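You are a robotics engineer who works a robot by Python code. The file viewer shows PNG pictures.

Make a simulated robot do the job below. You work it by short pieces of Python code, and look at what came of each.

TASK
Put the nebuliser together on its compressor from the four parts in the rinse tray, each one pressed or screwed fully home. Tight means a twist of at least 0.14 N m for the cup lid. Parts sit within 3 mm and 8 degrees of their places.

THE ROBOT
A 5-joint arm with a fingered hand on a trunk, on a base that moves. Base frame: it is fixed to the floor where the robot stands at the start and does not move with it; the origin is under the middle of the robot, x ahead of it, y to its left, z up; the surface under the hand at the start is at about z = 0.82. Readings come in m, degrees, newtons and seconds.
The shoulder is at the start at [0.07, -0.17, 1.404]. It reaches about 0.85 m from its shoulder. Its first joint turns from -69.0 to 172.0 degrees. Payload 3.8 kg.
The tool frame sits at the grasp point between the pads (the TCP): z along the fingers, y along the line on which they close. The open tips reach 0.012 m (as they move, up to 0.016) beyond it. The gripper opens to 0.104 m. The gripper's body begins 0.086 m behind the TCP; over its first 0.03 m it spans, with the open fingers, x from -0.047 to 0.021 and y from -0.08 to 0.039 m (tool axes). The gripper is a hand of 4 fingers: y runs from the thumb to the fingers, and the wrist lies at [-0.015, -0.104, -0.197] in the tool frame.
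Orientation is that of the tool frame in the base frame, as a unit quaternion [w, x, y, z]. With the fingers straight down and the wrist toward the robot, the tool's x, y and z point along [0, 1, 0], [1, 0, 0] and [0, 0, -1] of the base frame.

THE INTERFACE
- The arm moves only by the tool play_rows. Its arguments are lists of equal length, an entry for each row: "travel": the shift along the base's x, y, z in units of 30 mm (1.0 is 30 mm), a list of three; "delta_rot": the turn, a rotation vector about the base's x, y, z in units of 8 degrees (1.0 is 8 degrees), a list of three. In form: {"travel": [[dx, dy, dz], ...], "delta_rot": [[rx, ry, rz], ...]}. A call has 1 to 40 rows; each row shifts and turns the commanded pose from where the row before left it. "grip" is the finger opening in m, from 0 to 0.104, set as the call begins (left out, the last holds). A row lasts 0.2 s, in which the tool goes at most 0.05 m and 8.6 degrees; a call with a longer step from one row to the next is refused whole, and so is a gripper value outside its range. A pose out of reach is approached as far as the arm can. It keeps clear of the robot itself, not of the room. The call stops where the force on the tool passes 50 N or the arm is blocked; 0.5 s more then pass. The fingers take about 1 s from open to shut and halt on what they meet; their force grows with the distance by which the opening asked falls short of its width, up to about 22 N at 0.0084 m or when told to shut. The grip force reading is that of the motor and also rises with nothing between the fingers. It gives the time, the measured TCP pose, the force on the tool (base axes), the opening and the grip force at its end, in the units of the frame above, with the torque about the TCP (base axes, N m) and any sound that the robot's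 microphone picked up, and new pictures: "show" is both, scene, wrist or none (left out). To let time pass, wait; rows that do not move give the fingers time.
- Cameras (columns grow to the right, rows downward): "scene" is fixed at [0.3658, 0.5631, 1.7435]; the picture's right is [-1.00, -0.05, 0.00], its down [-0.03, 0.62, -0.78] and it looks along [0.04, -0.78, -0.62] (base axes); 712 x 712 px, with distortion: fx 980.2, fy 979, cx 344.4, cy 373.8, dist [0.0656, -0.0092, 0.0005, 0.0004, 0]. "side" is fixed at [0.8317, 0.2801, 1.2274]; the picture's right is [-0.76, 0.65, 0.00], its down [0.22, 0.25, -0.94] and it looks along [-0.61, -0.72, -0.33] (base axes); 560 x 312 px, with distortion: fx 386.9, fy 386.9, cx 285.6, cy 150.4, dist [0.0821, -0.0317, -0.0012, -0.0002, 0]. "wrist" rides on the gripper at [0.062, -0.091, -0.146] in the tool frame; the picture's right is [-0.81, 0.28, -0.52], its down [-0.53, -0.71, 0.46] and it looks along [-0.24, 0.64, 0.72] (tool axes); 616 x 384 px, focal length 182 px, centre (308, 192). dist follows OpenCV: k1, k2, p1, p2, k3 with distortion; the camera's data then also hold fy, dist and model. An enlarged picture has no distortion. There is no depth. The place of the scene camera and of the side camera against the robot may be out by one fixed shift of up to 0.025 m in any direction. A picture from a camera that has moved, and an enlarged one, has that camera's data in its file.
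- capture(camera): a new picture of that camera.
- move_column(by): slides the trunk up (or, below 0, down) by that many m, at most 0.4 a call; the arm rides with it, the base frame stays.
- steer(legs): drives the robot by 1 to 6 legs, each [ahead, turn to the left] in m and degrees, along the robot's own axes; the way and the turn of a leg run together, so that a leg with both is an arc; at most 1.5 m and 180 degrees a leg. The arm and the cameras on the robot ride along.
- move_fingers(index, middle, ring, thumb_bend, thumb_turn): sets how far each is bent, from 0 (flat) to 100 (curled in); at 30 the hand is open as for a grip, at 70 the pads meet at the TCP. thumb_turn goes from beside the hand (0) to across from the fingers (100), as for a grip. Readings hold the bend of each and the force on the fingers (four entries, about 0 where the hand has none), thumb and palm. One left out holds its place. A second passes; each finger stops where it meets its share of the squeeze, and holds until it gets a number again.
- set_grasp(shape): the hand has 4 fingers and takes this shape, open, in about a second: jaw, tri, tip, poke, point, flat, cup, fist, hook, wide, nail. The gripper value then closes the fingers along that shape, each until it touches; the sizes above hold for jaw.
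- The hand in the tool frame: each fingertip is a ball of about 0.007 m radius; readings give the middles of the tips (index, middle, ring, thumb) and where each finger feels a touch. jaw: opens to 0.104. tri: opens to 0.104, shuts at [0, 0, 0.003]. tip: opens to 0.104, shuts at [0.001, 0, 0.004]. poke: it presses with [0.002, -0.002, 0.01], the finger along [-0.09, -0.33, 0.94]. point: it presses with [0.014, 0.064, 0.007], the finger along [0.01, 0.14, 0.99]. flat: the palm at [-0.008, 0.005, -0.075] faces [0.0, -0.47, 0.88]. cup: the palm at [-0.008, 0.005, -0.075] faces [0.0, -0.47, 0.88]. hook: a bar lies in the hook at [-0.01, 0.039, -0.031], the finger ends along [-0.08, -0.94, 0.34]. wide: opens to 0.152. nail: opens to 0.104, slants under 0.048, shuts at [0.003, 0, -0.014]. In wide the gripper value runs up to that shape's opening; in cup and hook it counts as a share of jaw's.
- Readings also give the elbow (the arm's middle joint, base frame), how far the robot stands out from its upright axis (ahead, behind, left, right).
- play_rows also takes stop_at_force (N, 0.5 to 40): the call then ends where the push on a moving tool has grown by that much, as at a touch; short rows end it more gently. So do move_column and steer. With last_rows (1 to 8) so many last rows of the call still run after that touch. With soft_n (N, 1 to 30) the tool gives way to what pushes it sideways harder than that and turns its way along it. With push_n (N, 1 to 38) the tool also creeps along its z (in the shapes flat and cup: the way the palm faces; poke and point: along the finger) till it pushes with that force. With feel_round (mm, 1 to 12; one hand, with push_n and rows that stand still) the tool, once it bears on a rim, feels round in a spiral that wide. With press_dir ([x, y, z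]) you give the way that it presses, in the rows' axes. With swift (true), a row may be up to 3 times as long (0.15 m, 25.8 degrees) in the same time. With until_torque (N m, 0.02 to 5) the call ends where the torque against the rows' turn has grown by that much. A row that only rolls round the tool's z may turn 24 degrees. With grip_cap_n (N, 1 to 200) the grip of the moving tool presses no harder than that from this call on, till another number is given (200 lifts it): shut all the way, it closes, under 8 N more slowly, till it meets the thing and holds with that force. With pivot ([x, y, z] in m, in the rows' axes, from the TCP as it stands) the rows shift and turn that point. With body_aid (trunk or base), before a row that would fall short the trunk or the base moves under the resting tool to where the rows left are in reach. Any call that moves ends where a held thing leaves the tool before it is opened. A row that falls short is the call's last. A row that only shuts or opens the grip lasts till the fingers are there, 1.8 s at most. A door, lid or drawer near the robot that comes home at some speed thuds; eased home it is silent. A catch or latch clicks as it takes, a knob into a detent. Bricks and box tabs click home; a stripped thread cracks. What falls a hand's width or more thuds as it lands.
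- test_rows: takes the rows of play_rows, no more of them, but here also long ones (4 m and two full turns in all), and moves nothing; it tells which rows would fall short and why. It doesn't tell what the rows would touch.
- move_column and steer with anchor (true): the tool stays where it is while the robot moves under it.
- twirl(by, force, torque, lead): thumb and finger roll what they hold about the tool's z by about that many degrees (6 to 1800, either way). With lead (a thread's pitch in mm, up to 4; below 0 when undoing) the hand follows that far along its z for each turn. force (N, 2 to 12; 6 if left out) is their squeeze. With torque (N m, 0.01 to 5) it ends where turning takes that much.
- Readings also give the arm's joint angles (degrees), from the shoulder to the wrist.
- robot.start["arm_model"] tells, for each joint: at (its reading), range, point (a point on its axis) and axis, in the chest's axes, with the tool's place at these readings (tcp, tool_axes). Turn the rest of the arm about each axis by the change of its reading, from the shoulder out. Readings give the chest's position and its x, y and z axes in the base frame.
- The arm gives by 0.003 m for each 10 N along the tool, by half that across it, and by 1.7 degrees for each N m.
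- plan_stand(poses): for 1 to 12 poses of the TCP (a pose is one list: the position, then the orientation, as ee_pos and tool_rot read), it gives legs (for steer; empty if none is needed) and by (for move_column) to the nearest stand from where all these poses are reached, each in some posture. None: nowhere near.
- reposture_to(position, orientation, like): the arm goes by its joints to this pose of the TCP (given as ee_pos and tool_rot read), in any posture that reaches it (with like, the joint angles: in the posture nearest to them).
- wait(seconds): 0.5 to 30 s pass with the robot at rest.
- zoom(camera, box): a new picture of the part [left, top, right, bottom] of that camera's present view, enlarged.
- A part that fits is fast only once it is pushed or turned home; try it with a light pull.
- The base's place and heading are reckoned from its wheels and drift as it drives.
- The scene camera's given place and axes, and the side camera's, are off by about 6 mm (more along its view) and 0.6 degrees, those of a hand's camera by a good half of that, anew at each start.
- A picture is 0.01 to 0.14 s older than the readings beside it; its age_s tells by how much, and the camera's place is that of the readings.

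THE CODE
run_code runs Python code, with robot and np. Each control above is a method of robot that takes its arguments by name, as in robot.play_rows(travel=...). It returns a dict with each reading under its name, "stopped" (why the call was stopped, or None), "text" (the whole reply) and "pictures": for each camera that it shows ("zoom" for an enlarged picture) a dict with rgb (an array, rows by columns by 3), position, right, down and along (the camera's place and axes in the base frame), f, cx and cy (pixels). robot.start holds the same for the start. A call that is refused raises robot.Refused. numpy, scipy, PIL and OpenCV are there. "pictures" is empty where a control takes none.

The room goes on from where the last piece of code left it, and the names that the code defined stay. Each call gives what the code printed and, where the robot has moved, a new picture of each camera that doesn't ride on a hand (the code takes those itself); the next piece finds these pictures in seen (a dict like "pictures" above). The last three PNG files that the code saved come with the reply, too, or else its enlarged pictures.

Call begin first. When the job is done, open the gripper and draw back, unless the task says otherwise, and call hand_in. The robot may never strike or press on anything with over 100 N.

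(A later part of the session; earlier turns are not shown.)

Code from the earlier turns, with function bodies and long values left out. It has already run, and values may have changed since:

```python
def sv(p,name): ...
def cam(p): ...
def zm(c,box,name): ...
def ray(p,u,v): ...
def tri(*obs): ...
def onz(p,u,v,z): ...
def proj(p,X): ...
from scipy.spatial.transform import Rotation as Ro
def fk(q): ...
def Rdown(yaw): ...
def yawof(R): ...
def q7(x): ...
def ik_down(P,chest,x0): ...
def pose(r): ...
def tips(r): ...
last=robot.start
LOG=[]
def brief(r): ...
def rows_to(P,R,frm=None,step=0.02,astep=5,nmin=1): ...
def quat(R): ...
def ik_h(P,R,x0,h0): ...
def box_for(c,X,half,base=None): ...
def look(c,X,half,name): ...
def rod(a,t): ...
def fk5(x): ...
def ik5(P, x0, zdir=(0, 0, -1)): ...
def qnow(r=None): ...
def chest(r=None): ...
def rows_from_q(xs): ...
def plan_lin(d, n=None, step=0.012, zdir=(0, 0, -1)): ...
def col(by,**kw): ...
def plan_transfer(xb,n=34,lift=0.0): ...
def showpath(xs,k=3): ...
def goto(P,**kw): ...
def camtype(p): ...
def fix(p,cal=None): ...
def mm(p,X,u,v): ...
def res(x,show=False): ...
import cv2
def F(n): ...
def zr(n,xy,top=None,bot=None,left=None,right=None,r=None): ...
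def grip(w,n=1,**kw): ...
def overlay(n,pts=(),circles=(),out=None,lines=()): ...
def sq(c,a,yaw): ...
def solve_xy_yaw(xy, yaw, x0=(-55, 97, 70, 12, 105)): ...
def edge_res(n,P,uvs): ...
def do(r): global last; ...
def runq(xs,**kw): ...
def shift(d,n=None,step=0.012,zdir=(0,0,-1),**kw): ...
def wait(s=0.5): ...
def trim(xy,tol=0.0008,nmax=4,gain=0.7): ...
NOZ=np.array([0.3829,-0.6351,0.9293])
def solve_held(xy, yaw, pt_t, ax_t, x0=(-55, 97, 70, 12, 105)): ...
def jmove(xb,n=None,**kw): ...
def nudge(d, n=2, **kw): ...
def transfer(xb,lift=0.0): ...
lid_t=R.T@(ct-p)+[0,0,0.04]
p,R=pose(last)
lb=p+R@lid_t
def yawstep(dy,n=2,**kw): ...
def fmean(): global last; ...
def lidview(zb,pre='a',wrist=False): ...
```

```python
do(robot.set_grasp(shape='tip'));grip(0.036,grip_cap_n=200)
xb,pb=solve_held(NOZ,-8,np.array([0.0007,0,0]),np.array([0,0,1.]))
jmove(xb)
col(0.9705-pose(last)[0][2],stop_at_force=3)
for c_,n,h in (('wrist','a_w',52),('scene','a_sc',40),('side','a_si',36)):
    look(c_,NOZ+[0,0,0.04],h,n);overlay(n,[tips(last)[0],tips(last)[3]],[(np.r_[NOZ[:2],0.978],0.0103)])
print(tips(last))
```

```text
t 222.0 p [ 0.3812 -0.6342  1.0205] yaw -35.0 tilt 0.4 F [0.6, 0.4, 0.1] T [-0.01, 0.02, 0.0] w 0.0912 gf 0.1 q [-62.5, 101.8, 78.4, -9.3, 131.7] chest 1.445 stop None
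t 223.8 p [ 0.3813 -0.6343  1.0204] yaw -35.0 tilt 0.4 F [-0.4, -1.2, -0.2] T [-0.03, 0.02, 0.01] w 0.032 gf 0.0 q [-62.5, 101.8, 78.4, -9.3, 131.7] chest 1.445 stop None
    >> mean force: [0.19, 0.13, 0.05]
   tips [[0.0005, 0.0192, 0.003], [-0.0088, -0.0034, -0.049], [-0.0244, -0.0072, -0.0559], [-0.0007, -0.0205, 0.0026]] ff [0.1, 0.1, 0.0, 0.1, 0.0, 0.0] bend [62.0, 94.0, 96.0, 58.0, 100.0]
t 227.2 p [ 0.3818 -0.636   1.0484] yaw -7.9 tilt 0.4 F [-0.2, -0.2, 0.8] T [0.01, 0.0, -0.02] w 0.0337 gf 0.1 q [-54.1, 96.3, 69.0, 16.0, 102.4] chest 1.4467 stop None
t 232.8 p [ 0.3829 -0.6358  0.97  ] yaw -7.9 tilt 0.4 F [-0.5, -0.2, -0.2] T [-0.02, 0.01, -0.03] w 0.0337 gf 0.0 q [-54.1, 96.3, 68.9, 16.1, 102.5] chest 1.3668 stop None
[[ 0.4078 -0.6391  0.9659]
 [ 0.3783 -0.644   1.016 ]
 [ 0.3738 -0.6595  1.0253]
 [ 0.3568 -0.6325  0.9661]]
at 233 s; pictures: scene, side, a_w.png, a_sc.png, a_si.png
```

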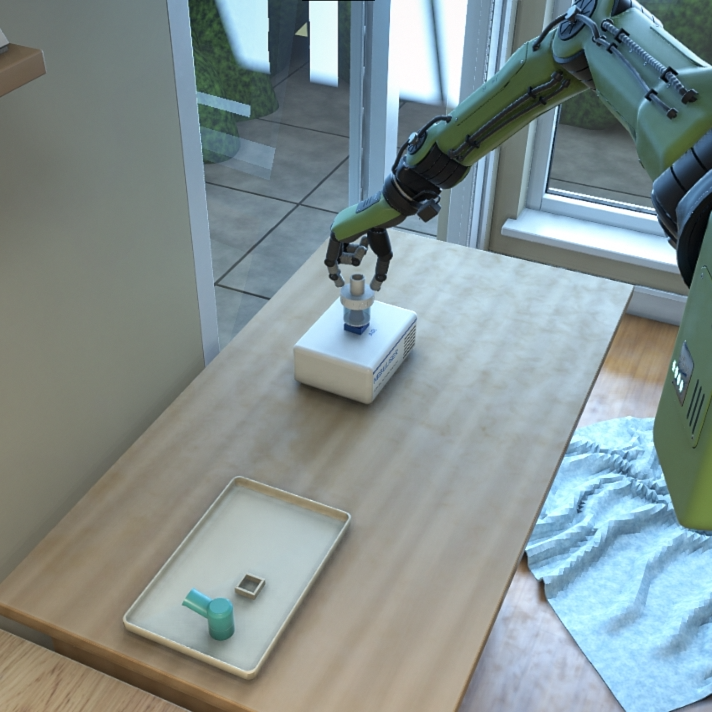

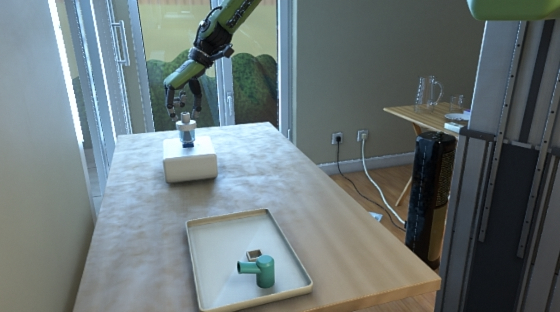

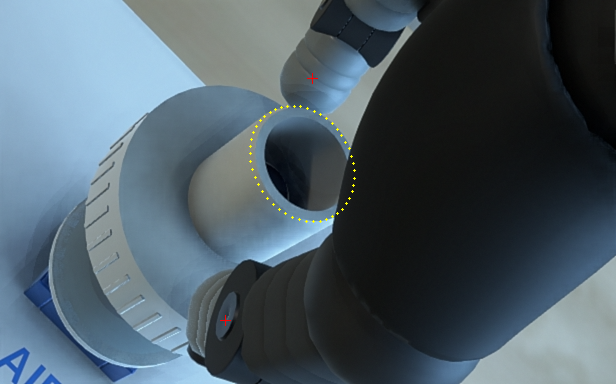

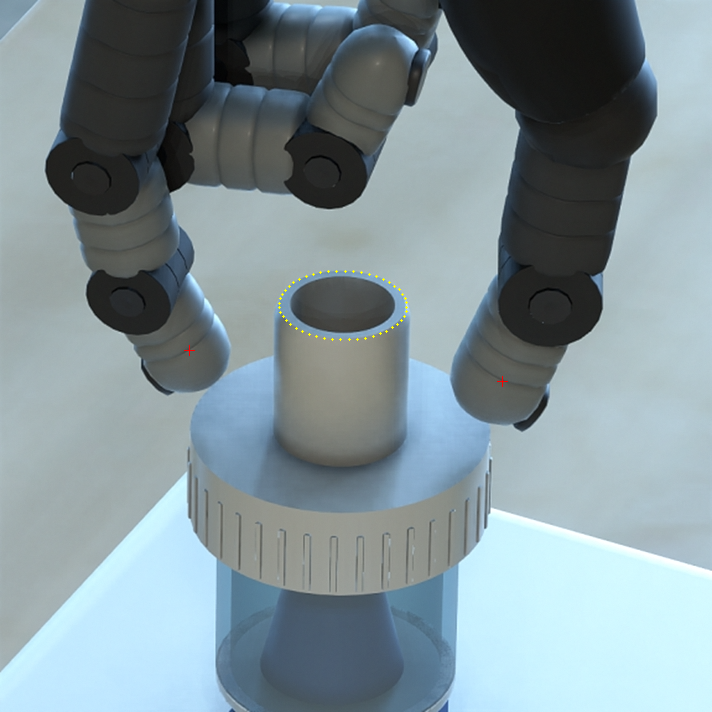

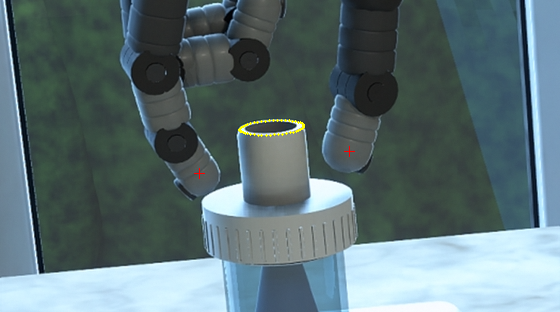

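```python
from scipy.ndimage import map_coordinates,gaussian_filter1d
def sample(p,P):
    uv=proj(p,P);im=np.asarray(p['rgb']).astype(float)
    return np.stack([map_coordinates(im[...,c],[uv[...,1],uv[...,0]],order=1) for c in range(3)],-1)
def lidmeas(name='m_sc'):
    p=fix(look('scene',NOZ+[0,0,0.018],40,name))
    zs=np.arange(0.928,0.943,0.00005);an=np.radians(np.linspace(75,105,31))
    P=np.stack([NOZ[0]+0.0245*np.cos(an)[None]+0*zs[:,None],NOZ[1]+0.0245*np.sin(an)[None]+0*zs[:,None],zs[:,None]+0*an[None]],-1)
    s=sample(p,P);g=gaussian_filter1d(s[...,0].mean(1),3,order=1);zb=zs[np.argmax(g)]
    an=np.radians(np.arange(60,120,0.1));zz=zb+np.linspace(0.003,0.009,13)
    P=np.stack([NOZ[0]+0.0248*np.cos(an)[None]+0*zz[:,None],NOZ[1]+0.0248*np.sin(an)[None]+0*zz[:,None],zz[:,None]+0*an[None]],-1)
    s=sample(p,P).mean((0,2));s=np.abs(s-gaussian_filter1d(s,25))
    ph=np.degrees(np.angle((s*np.exp(36j*an)).sum()))/36%10
    print('   lid bottom z %.5f rib phase %.2f'%(zb,ph));return zb,ph
lidmeas()
r=do(robot.twirl(by=90,force=5,torque=0.1));print(r['text'])
zb,_=lidmeas();lidview(zb)
```

```text
lid bottom z 0.93810 rib phase 9.89
t 243.9 p [ 0.3828 -0.6359  0.97  ] yaw -7.9 tilt 0.3 F [-0.8, 0.7, 0.3] T [-0.01, 0.03, -0.01] w 0.0179 gf 0.0 q [-54.1, 96.3, 69.0, 16.1, 102.5] chest 1.3668 stop None
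    >> mean force: [-0.18, 0.1, 0.09]
time_s: 243.9
ee_pos: [0.3828, -0.6359, 0.97]
tool_rot: [-0.001, 0.754, 0.657, -0.002]
wrist_force: [-0.8, 0.7, 0.3]
mean force: [-0.18, 0.1, 0.09]
wrist_torque: [-0.01, 0.03, -0.01]
gripper_width: 0.0179
finger_force: 0.0
shape: tip
bend: [60.0, 94.0, 97.0, 65.0, 100.0]
finger forces: [0.0, 0.0, 0.1, 0.0, 0.0, 0.0]
fingertips: [[0.0064, 0.0177, 0.0049], [-0.0084, -0.0034, -0.0499], [-0.025, -0.0055, -0.0571], [-0.006, -0.0181, 0.0044]]
joint angles: [-54.1, 96.3, 0.0, 69.0, 0.0, 16.1, 102.5]
elbow: [0.118, -0.5072, 1.3656]
trunk travel left (down, up): [-0.82, 0.12]
robot x, y, heading: [0.0032, 0.0023, -0.1]
stands out: [0.427, 0.272, 0.309, 0.684]
chest position: [-0.0002, -0.0002, 1.3668]
chest axes: [[1.0, -0.0001, 0.0], [0.0001, 1.0, 0.0003], [0.0, -0.0003, 1.0]]
fingers rolled: 92.0
strokes: 4
   lid bottom z 0.93710 rib phase 8.33
at 244 s; pictures: scene, side, m_sc.png, a_sc.png, a_si.png
```

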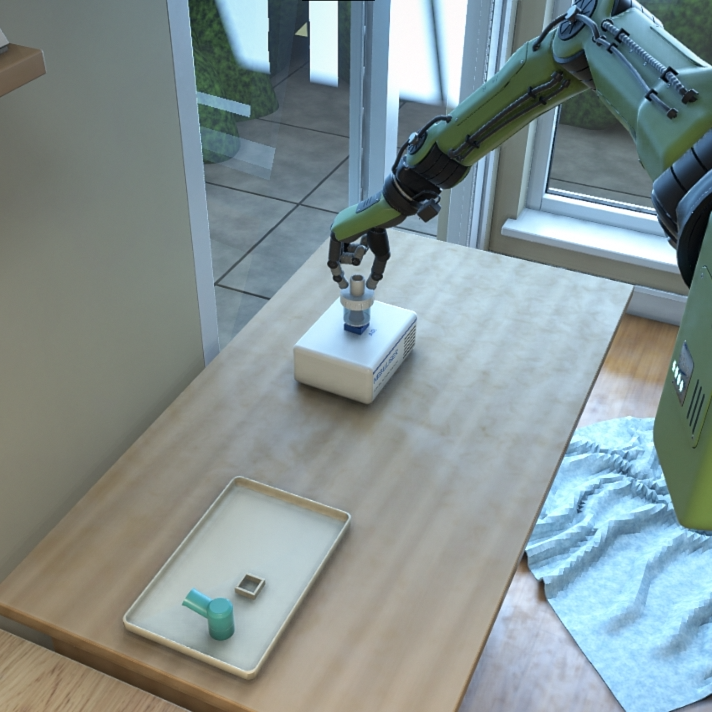

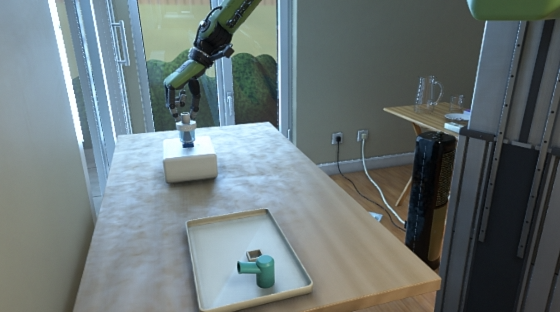

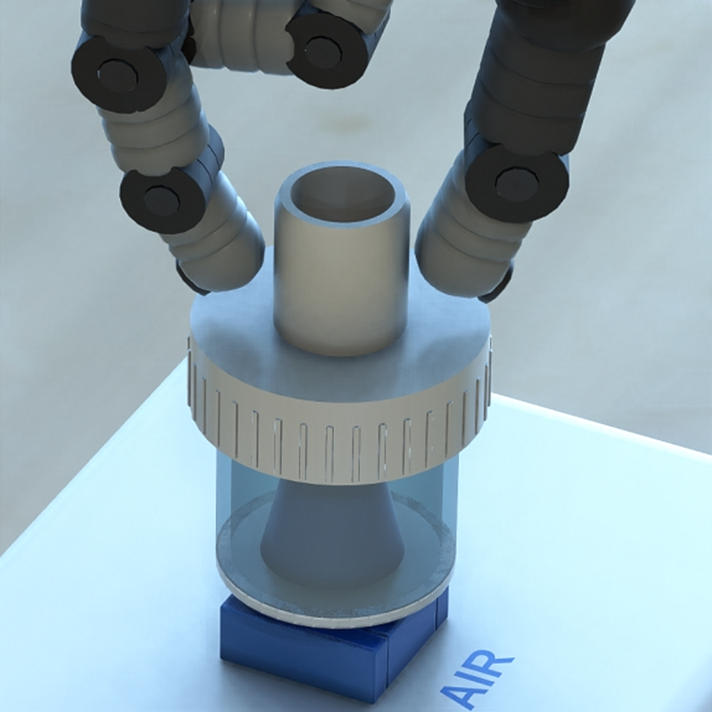

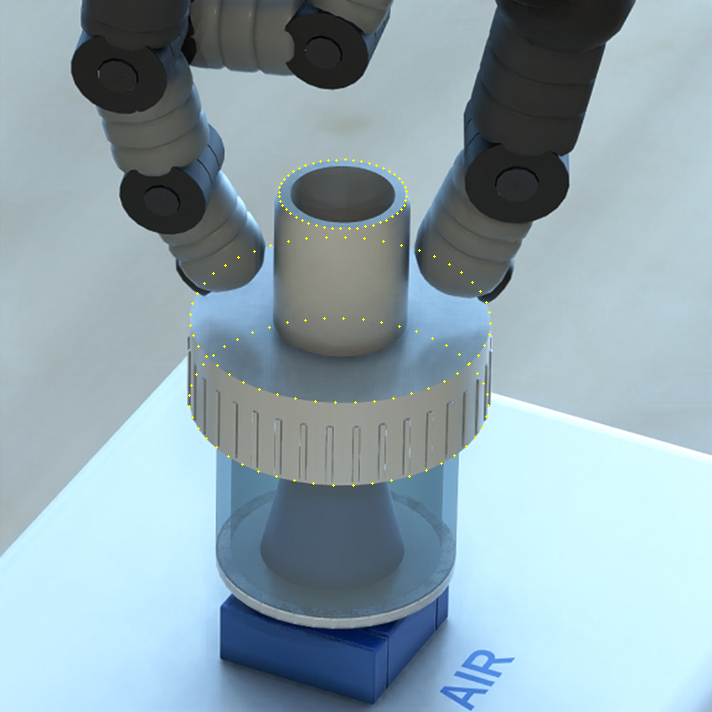

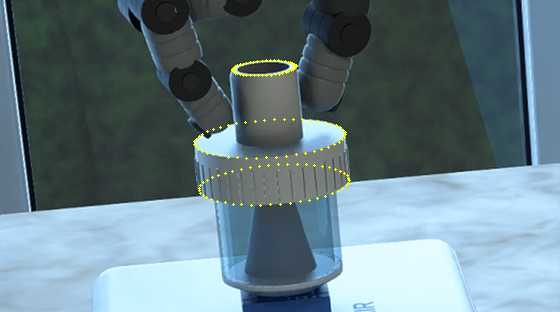

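```python
def tw(**kw):
    r=do(robot.twirl(**kw));t=r['text'].split('\n');i=[k for k,l in enumerate(t) if l.startswith('chest axes')][0];print('   ',t[i+1:]);return r
for k in range(4):
    z0=zb
    r=tw(by=120,force=6,torque=0.1)
    zb,_=lidmeas()
    if z0-zb<0.0007 or r['stopped']: break
    col(zb-z0)
lidview(zb)
```

```text
t 255.2 p [ 0.3829 -0.6358  0.97  ] yaw -7.9 tilt 0.3 F [0.5, -0.4, -0.7] T [0.04, -0.02, 0.01] w 0.0234 gf 0.1 q [-54.1, 96.3, 69.0, 16.1, 102.5] chest 1.3668 stop None
    >> mean force: [0.38, -0.23, -0.09]
    ['fingers rolled: 123.0', 'strokes: 4']
   lid bottom z 0.93570 rib phase 7.61
t 255.8 p [ 0.3835 -0.6375  0.9706] yaw -7.9 tilt 0.4 F [-0.4, 0.3, -0.4] T [0.05, 0.02, 0.02] w 0.025 gf 0.0 q [-54.1, 96.3, 68.9, 16.2, 102.5] chest 1.3653 stop None
t 267.0 p [ 0.3818 -0.6354  0.9677] yaw -7.9 tilt 0.3 F [0.1, 0.3, 0.2] T [-0.03, 0.01, 0.0] w 0.0243 gf 0.0 q [-54.1, 96.3, 69.0, 16.1, 102.5] chest 1.3654 stop None
    >> mean force: [0.54, -0.66, 0.01]
    ['fingers rolled: 121.0', 'strokes: 4']
   lid bottom z 0.93440 rib phase 9.80
t 267.7 p [ 0.3829 -0.6359  0.9674] yaw -7.9 tilt 0.4 F [-0.1, -0.6, -0.6] T [0.03, 0.0, -0.01] w 0.0254 gf 0.0 q [-54.1, 96.3, 68.9, 16.2, 102.5] chest 1.3646 stop None
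t 306.7 p [ 0.38   -0.6267  0.9736] yaw 2.3 tilt 0.7 F [0.3, -0.5, -0.2] T [0.02, -0.01, 0.01] w 0.0398 gf 0.0 q [-53.3, 96.1, 67.3, 23.6, 94.1] chest 1.3649 stop it turns too hard, or the strokes slip, at about 0.04 N m
    ['fingers rolled: 98.0', 'strokes: 3', 'stopped: it turns too hard, or the strokes slip, at about 0.04 N m']
   lid bottom z 0.93305 rib phase 6.93
at 307 s; pictures: scene, side, m_sc.png, a_sc.png, a_si.png
```

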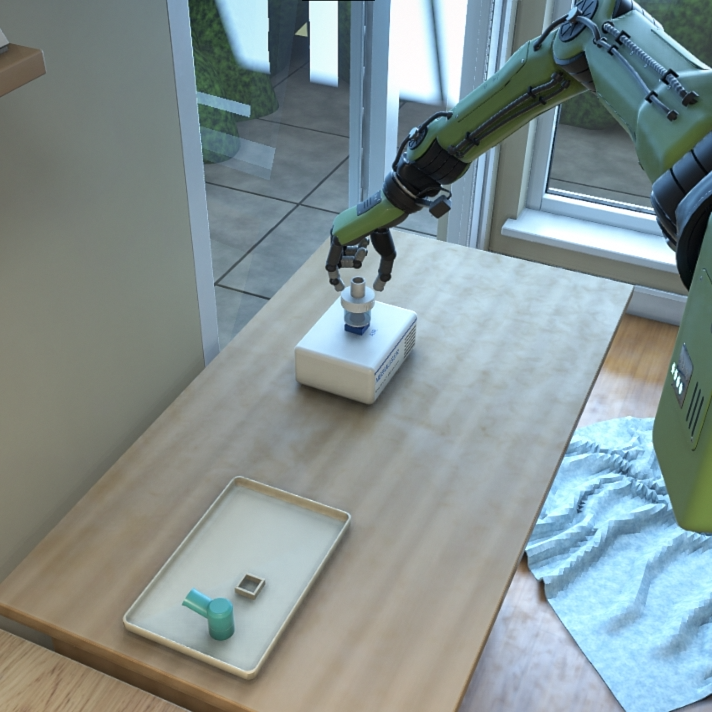

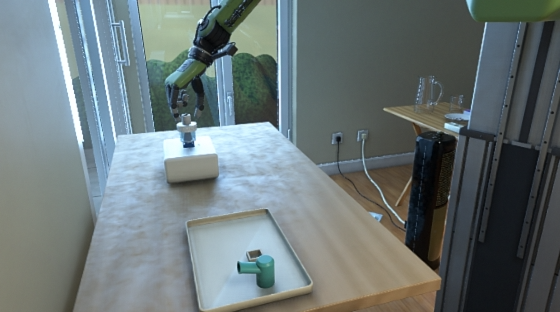

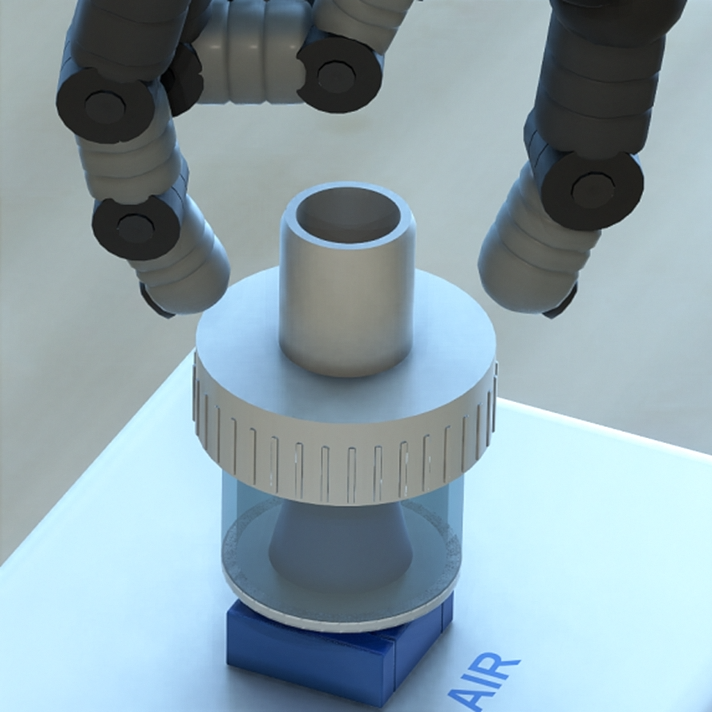

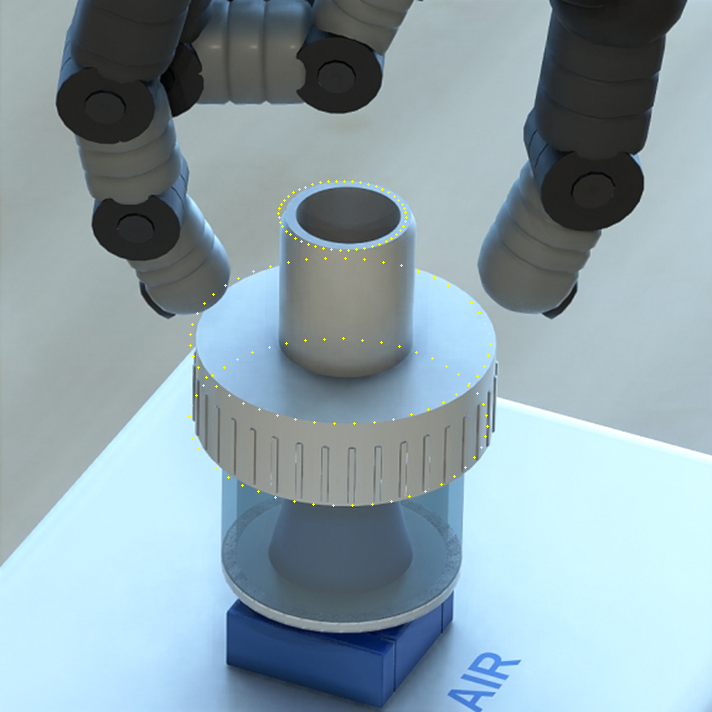

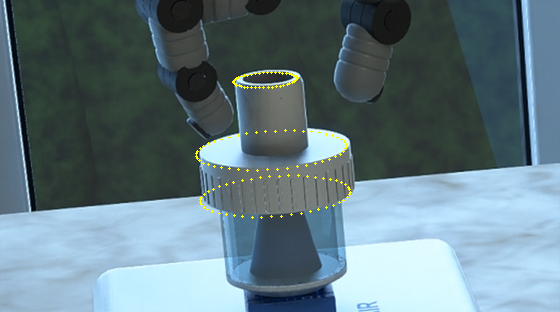

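```python
col(0.05)
ct,e=tri((F('m_sc'),348,215),(F('a_si'),268.5,78.5));print(ct,e)
NOZ=np.r_[ct[:2],0.9293]
zb,_=lidmeas();lidview(zb,'l1')
do(robot.set_grasp(shape='tri'));grip(0.07,grip_cap_n=200)
xb,pb=solve_held(NOZ,-12,np.array([0,0,0]),np.array([0,0,1.]))
jmove(xb)
```

```text
t 307.9 p [ 0.3807 -0.6267  1.0222] yaw 2.3 tilt 0.6 F [-0.3, 0.6, -1.2] T [0.0, -0.03, 0.0] w 0.0398 gf 0.1 q [-53.3, 96.1, 67.3, 23.8, 94.1] chest 1.4143 stop None
[ 0.3819 -0.6346  0.9734] [0.0, 0.0]
   lid bottom z 0.93340 rib phase 4.59
t 308.8 p [ 0.3817 -0.6272  1.0229] yaw 2.3 tilt 0.6 F [0.2, -0.7, -0.3] T [-0.02, 0.01, 0.0] w 0.0997 gf 0.1 q [-53.3, 96.2, 67.1, 23.9, 94.2] chest 1.4143 stop None
t 310.0 p [ 0.3818 -0.6272  1.0229] yaw 2.3 tilt 0.6 F [0.5, 1.1, -0.1] T [0.01, 0.02, 0.01] w 0.0692 gf 0.0 q [-53.3, 96.1, 67.1, 23.9, 94.2] chest 1.4143 stop None
    >> mean force: [0.07, -0.1, -0.02]
   tips [[0.008, 0.0422, 0.0038], [-0.009, 0.042, 0.0039], [-0.0251, -0.0071, -0.0546], [0.0004, -0.0414, 0.0022]] ff [0.0, 0.0, 0.0, 0.0, 0.0, 0.1] bend [43.0, 43.0, 95.0, 44.0, 99.0]
t 311.6 p [ 0.3821 -0.6359  1.0117] yaw -12.1 tilt 0.0 F [0.5, 0.5, -0.3] T [0.01, -0.03, -0.01] w 0.0702 gf 0.1 q [-54.4, 96.0, 70.7, 12.0, 105.8] chest 1.4143 stop None
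at 312 s; pictures: scene, side, m_sc.png, l1_sc.png, l1_si.png
```

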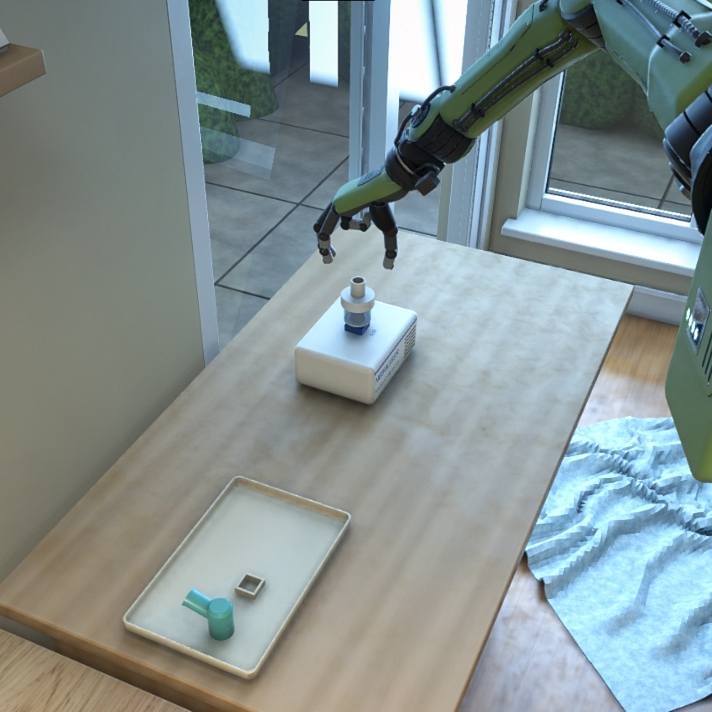

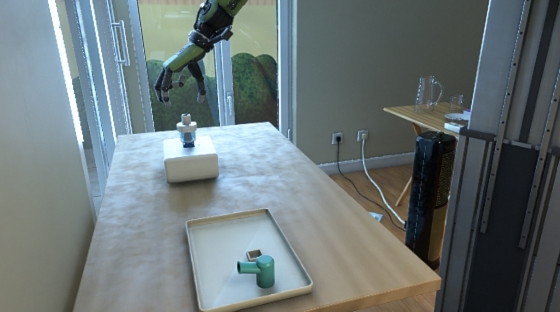

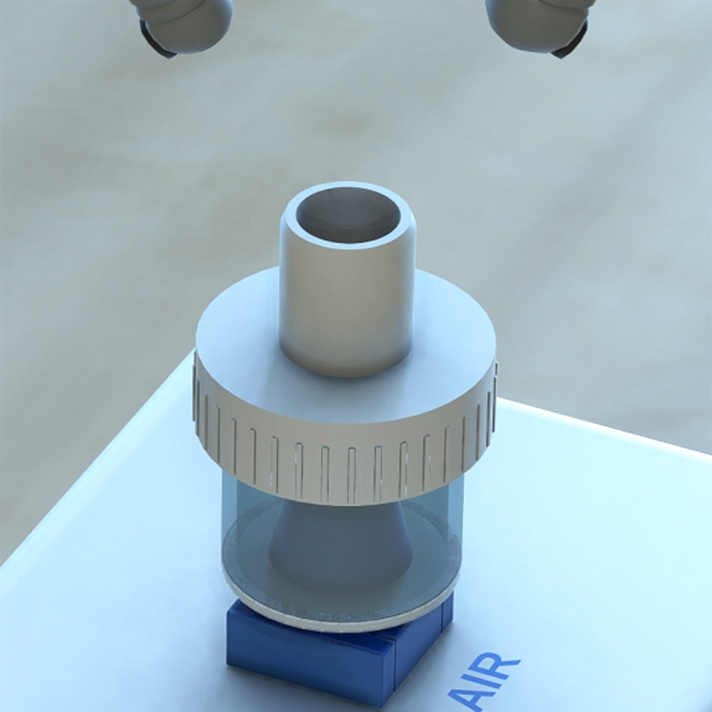

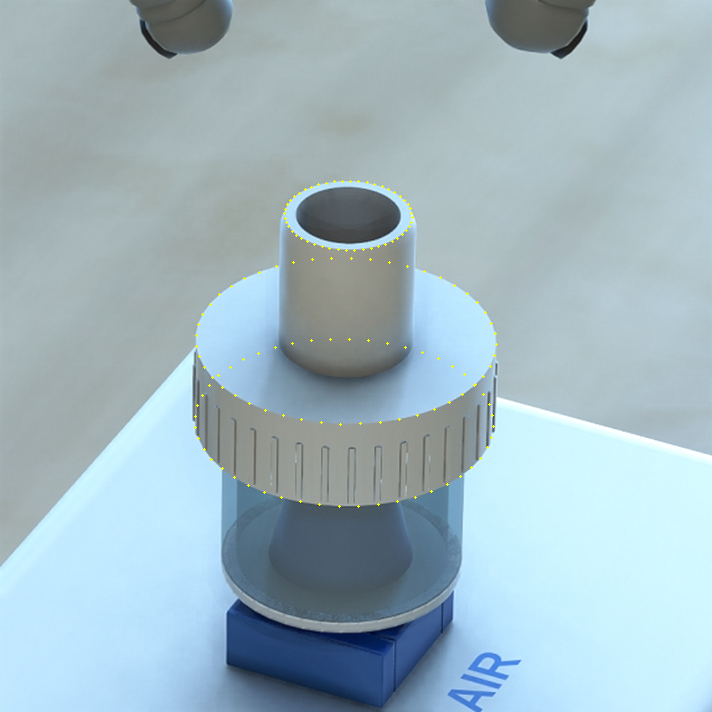

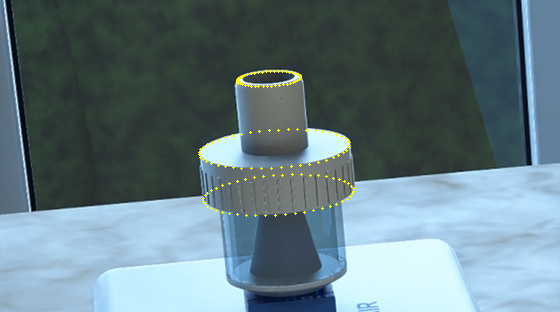

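```python
def tmean(n=8):
    global last
    T=[];Fm=[]
    for k in range(n):
        r=robot.wait(seconds=0.5);last=r;LOG.append(r);T.append(r['wrist_torque']);Fm.append(r['mean force'])
        if 'heard' in r['text']: print('   >>',[l for l in r['text'].split('\n') if 'heard' in l])
    T=np.array(T);print('   T',T.mean(0),'sd',T.std(0)[2].round(3),'F',np.mean(Fm,0),'yaw %.1f'%yawof(pose(last)[1]));return T.mean(0),np.mean(Fm,0)
col(0.9465-pose(last)[0][2],stop_at_force=3)
T0,_=tmean(12)
grip(0.056);grip(0.0,n=4,grip_cap_n=8);grip(0.0,n=4,grip_cap_n=20)
print([l for l in last['text'].split('\n') if l.startswith('touch')])
tmean(6)
zb,_=lidmeas();lidview(zb,wrist=True)
```

```text
t 316.1 p [ 0.3823 -0.6338  0.9468] yaw -12.1 tilt 0.0 F [0.3, 0.2, 0.9] T [-0.01, 0.01, 0.01] w 0.0702 gf 0.2 q [-54.4, 96.1, 70.8, 11.9, 105.8] chest 1.3503 stop None
   T [-0.0025 -0.0083  0.0117] sd 0.011 F [ 0.0392 -0.0267  0.0175] yaw -12.1
t 323.4 p [ 0.3823 -0.6337  0.9467] yaw -12.1 tilt 0.0 F [0.5, -0.6, -0.1] T [-0.01, 0.0, -0.01] w 0.0555 gf 0.1 q [-54.4, 96.1, 70.8, 11.9, 105.8] chest 1.3503 stop None
    >> mean force: [0.06, -0.17, -0.06]
   tips [[0.0086, 0.0338, 0.0032], [-0.0092, 0.0356, 0.0038], [-0.0249, -0.0066, -0.0557], [0.0004, -0.0362, 0.0027]] ff [0.1, 0.0, 0.0, 0.1, 0.0, 0.0] bend [49.0, 48.0, 95.0, 49.0, 100.0]
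t 325.1 p [ 0.3825 -0.6339  0.9464] yaw -11.9 tilt 0.0 F [0.6, -0.2, 0.1] T [-0.03, 0.01, -0.01] w 0.0426 gf 7.9 q [-54.4, 96.0, 70.8, 11.9, 105.7] chest 1.3502 stop None
    >> mean force: [0.27, -0.16, 0.05]
   tips [[0.0088, 0.0264, 0.0039], [-0.0086, 0.0257, 0.0038], [-0.0247, -0.0077, -0.0624], [0.0003, -0.031, 0.0031]] ff [4.0, 3.9, 0.0, 0.1, 7.1, 0.0] bend [54.0, 55.0, 100.0, 52.0, 100.0]
t 326.1 p [ 0.3826 -0.6338  0.9466] yaw -12.1 tilt 0.2 F [1.6, -1.4, 1.6] T [-0.02, -0.04, -0.07] w 0.0382 gf 19.8 q [-54.4, 96.1, 70.9, 11.7, 105.8] chest 1.3503 stop None
    >> mean force: [0.82, -0.81, 0.4]
   tips [[0.0093, 0.0255, 0.0045], [-0.0086, 0.0257, 0.0038], [-0.0251, -0.004, -0.0651], [-0.0001, -0.03, 0.0034]] ff [9.9, 9.2, 0.1, 0.0, 17.8, 0.0] bend [55.0, 56.0, 100.0, 55.0, 100.0]
['touch: [[0.0089, 0.0225, 0.004], [-0.0086, 0.0206, 0.0035], -, [-0.0006, -0.0246, 0.0022]]']
   T [ 0.0083 -0.035   0.01  ] sd 0.037 F [ 1.3767 -1.9067  1.1783] yaw -12.1
   lid bottom z 0.93335 rib phase 4.57
at 329 s; pictures: scene, side, a_w.png, a_sc.png, a_si.png
```

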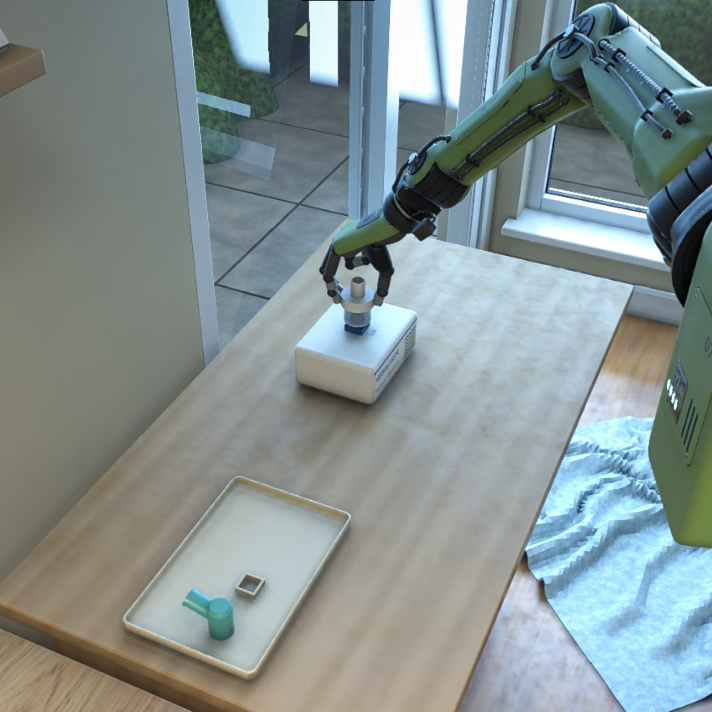

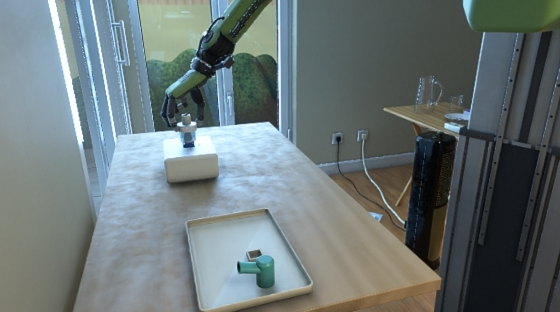

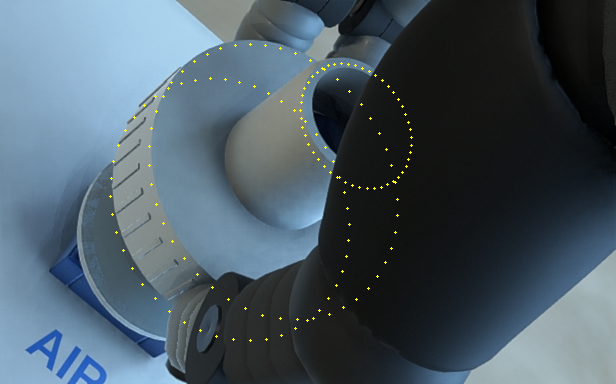

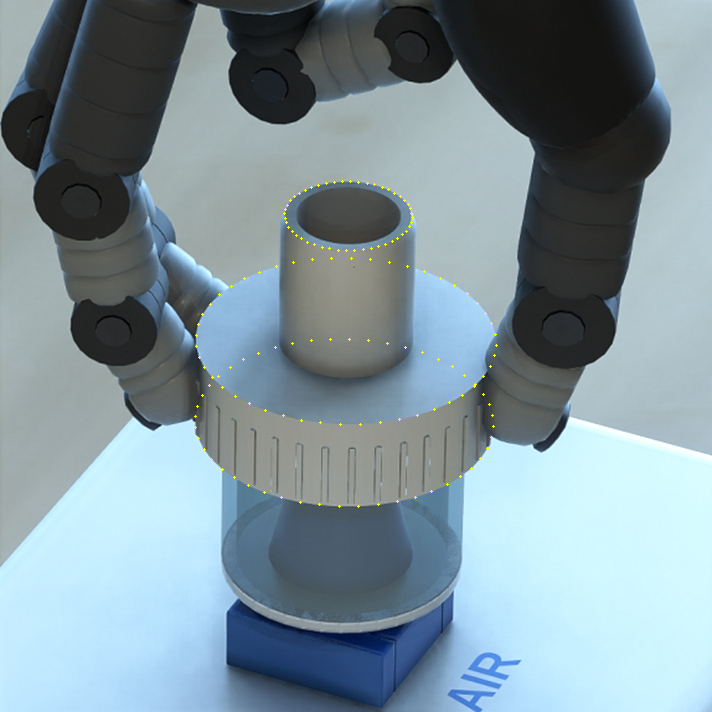

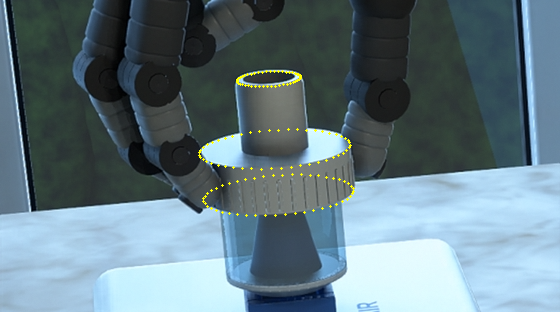

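```python
def comp_img():
    p=robot.zoom(camera='scene',box=[290,300,420,410])['pictures']['zoom'];return cv2.cvtColor(np.asarray(p['rgb']).astype('uint8'),cv2.COLOR_RGB2GRAY).astype(np.float32),p
ref,pp=comp_img();sv(pp,'compref.png')
H,W=ref.shape;print(H,W)
def comp_shift():
    im,_=comp_img();out=[]
    for (u,v) in [(500,430),(655,250),(60,380)]:
        u=min(u,W-56);v=min(v,H-56)
        t=ref[v-35:v+35,u-35:u+35];m=cv2.matchTemplate(im[max(v-55,0):v+55,max(u-55,0):u+55],t,cv2.TM_CCOEFF_NORMED);_,q,_,loc=cv2.minMaxLoc(m);out.append((loc[0]-20,loc[1]-20))
    print('   compressor shift px',out)
def stroke(nmax,dy=-2.0,lim=0.18):
    for k in range(nmax):
        dz=yawstep(dy);T,f=tmean(5)
        if np.linalg.norm(f[:2])>7 or f[2]>14: print('force');break
        if T[2]<lim:
            col(max(0.001,-dz+0.0002*(f[2]-6)));T,f=tmean(3)
        lidmeas();comp_shift()
        if T[2]>=lim or yawof(pose(last)[1])<-34: break
stroke(4)
```

```text
712 712
t 329.9 p [ 0.3821 -0.6357  0.9464] yaw -13.6 tilt 0.3 F [-0.2, -2.1, 6.0] T [0.02, 0.01, 0.07] w 0.0383 gf 19.8 q [-54.5, 96.2, 71.3, 10.5, 107.2] chest 1.3499 stop None
   T [0.024 0.016 0.138] sd 0.01 F [-0.212 -0.662  6.292] yaw -13.4
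t 333.1 p [ 0.3828 -0.636   0.9467] yaw -13.4 tilt 0.1 F [1.7, -1.5, 1.5] T [0.0, -0.05, 0.17] w 0.0377 gf 19.6 q [-54.5, 96.1, 71.3, 10.7, 106.9] chest 1.3505 stop None
   T [ 0.01 -0.04  0.17] sd 0.022 F [-0.04   -1.9567  1.5   ] yaw -13.4
   lid bottom z 0.93335 rib phase 3.61
   compressor shift px [(0, 0), (0, 0), (0, 0)]
t 335.4 p [ 0.383  -0.6361  0.9462] yaw -15.5 tilt 0.4 F [-0.7, -1.1, 4.0] T [-0.04, 0.03, 0.16] w 0.0375 gf 20.5 q [-54.7, 96.1, 72.2, 8.2, 108.5] chest 1.3515 stop None
   T [0.01  0.024 0.188] sd 0.017 F [-0.484 -0.224  3.984] yaw -15.5
   lid bottom z 0.93340 rib phase 2.54
   compressor shift px [(0, 0), (0, 0), (0, 0)]
at 338 s; pictures: scene, side, compref.png, m_sc.png
```

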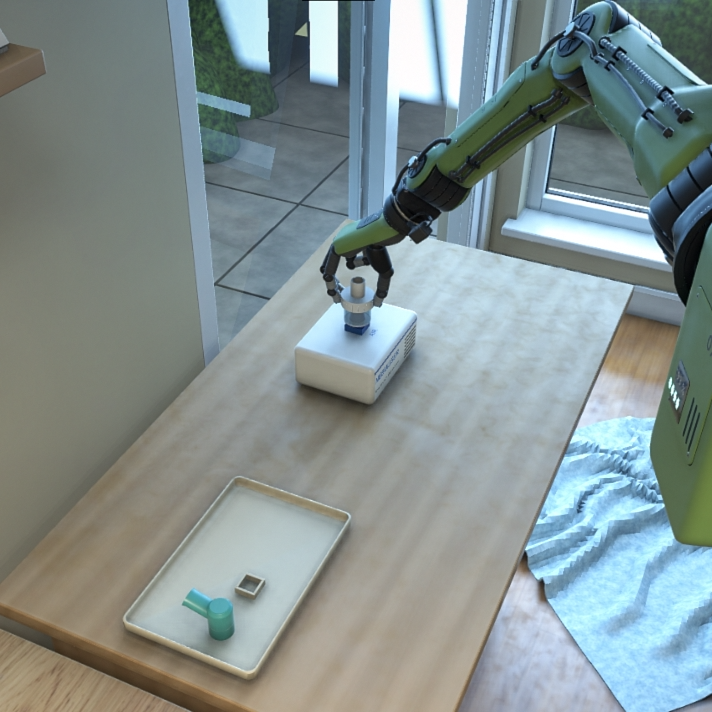

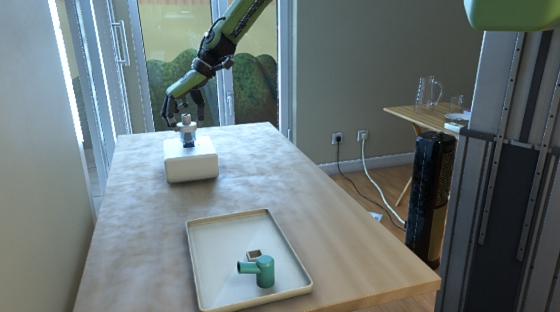

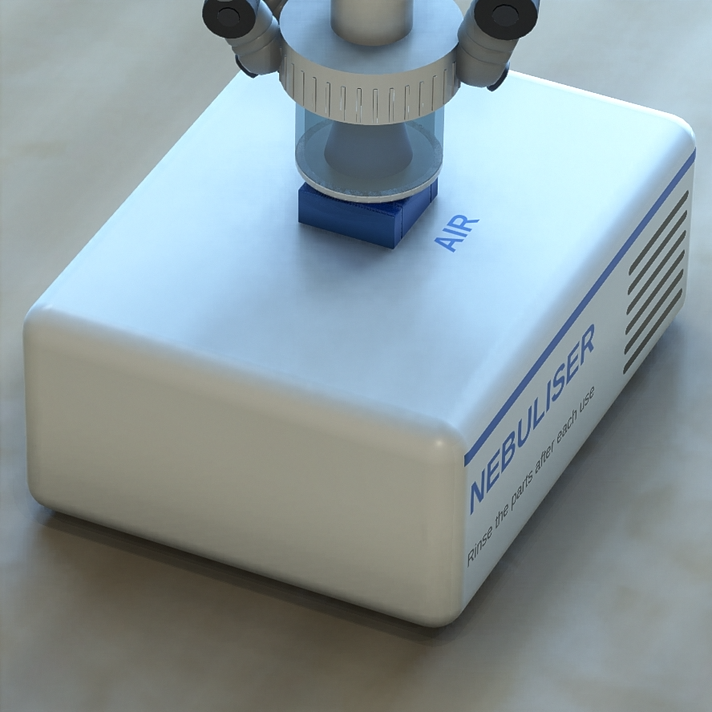

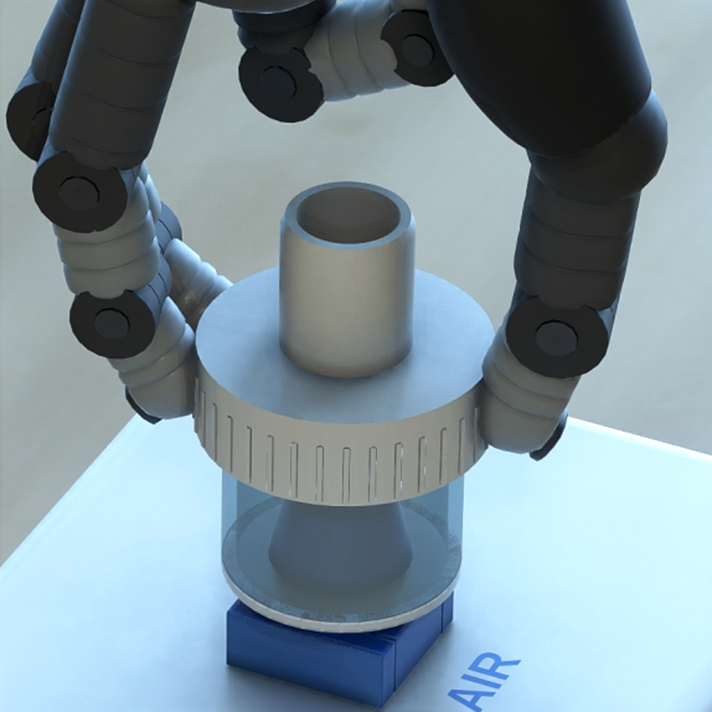

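```python
col(0.001);tmean(4)
dz=yawstep(-2.0);T,f=tmean(10);lidmeas();comp_shift()
```

```text
t 338.5 p [ 0.3829 -0.6365  0.9463] yaw -15.5 tilt 0.5 F [-0.3, -0.6, 3.1] T [-0.01, 0.0, 0.19] w 0.0378 gf 20.3 q [-54.8, 96.1, 72.2, 8.2, 108.5] chest 1.352 stop None
   T [0.     0.0175 0.19  ] sd 0.019 F [-0.13  -0.01   1.515] yaw -15.5
t 341.3 p [ 0.3823 -0.6348  0.9468] yaw -17.6 tilt 0.3 F [-2.5, 0.6, 6.3] T [0.02, 0.04, 0.22] w 0.0381 gf 20.4 q [-55.2, 96.5, 72.6, 6.8, 110.8] chest 1.3507 stop None
   T [0.023 0.034 0.142] sd 0.035 F [-2.166  0.136  6.535] yaw -17.8
   lid bottom z 0.93335 rib phase 8.77
   compressor shift px [(0, 0), (0, 0), (0, 0)]
at 346 s; pictures: scene, side, m_sc.png
```

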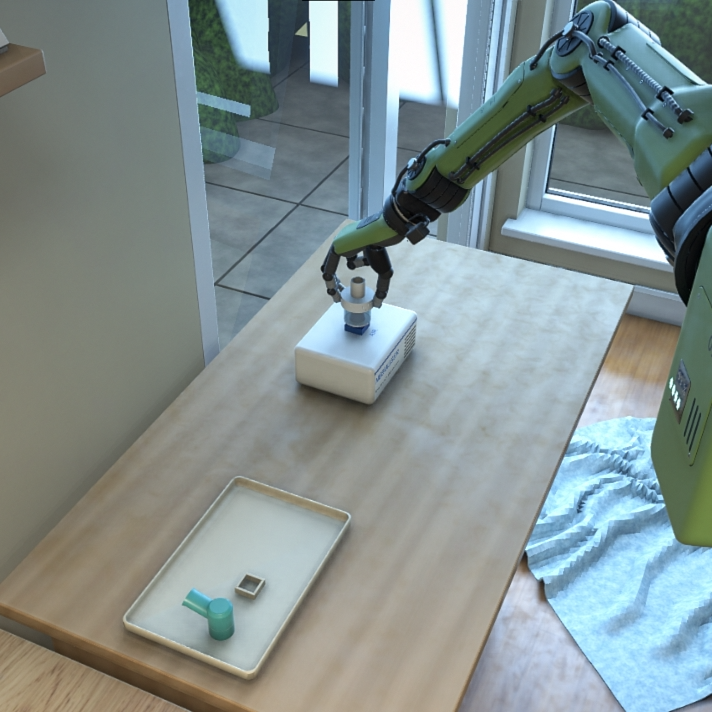

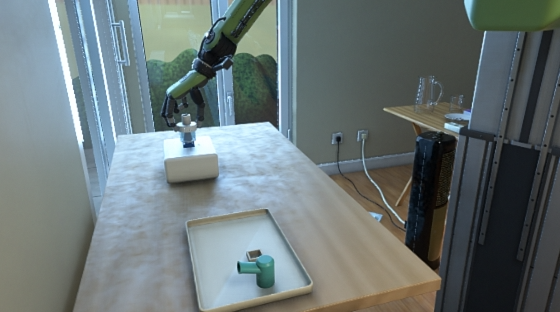

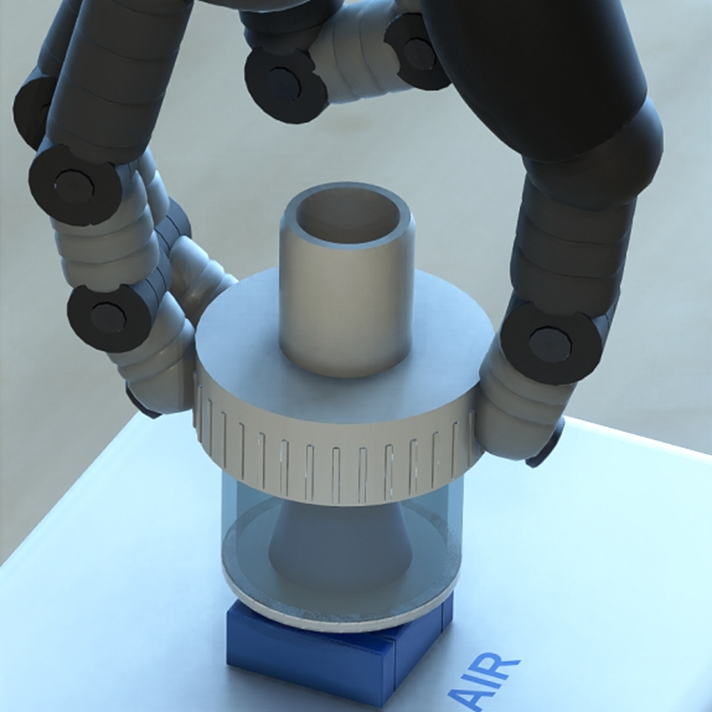

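```python
print([r['wrist_torque'][2] for r in LOG[-11:]])
for k in range(3):
    col(0.0015)
    dz=yawstep(-1.5);T,f=tmean(6);print('   series',[r['wrist_torque'][2] for r in LOG[-7:]]);lidmeas();comp_shift()
    if T[2]>0.225 or np.linalg.norm(f[:2])>6: break
```

```text
[0.22, 0.18, 0.18, 0.18, 0.17, 0.09, 0.15, 0.14, 0.13, 0.12, 0.08]
t 347.0 p [ 0.3821 -0.6347  0.9468] yaw -17.8 tilt 0.3 F [-0.9, -1.7, 5.0] T [0.02, 0.04, 0.05] w 0.0384 gf 20.2 q [-55.3, 96.4, 73.0, 6.3, 111.0] chest 1.3543 stop None
t 347.6 p [ 0.3823 -0.6355  0.9458] yaw -19.3 tilt 0.3 F [-0.6, -1.4, 4.9] T [0.02, -0.02, 0.06] w 0.0384 gf 19.8 q [-55.6, 96.6, 73.5, 4.9, 112.3] chest 1.3547 stop None
   T [0.0133 0.0533 0.1117] sd 0.033 F [-0.5633 -1.345   5.655 ] yaw -19.1
   series [0.06, 0.07, 0.07, 0.11, 0.16, 0.12, 0.14]
   lid bottom z 0.93330 rib phase 8.94
   compressor shift px [(0, 0), (0, 0), (0, 0)]
t 351.1 p [ 0.3823 -0.6359  0.9461] yaw -19.0 tilt 0.3 F [-1.4, -0.6, 1.9] T [0.01, 0.03, 0.18] w 0.0382 gf 20.1 q [-55.6, 96.7, 73.2, 5.5, 112.2] chest 1.3545 stop None
t 351.9 p [ 0.3823 -0.6357  0.9458] yaw -20.4 tilt 0.3 F [-1.2, 0.5, 6.2] T [0.0, 0.07, 0.21] w 0.0382 gf 19.4 q [-56.0, 97.0, 73.9, 3.7, 113.6] chest 1.3548 stop None
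   T [0.0133 0.0467 0.23  ] sd 0.022 F [-2.435  -0.3133  7.03  ] yaw -20.5
   series [0.21, 0.22, 0.2, 0.24, 0.21, 0.25, 0.26]
   lid bottom z 0.93335 rib phase 7.53
   compressor shift px [(0, 0), (0, 0), (0, 0)]
at 355 s; pictures: scene, side, m_sc.png
```

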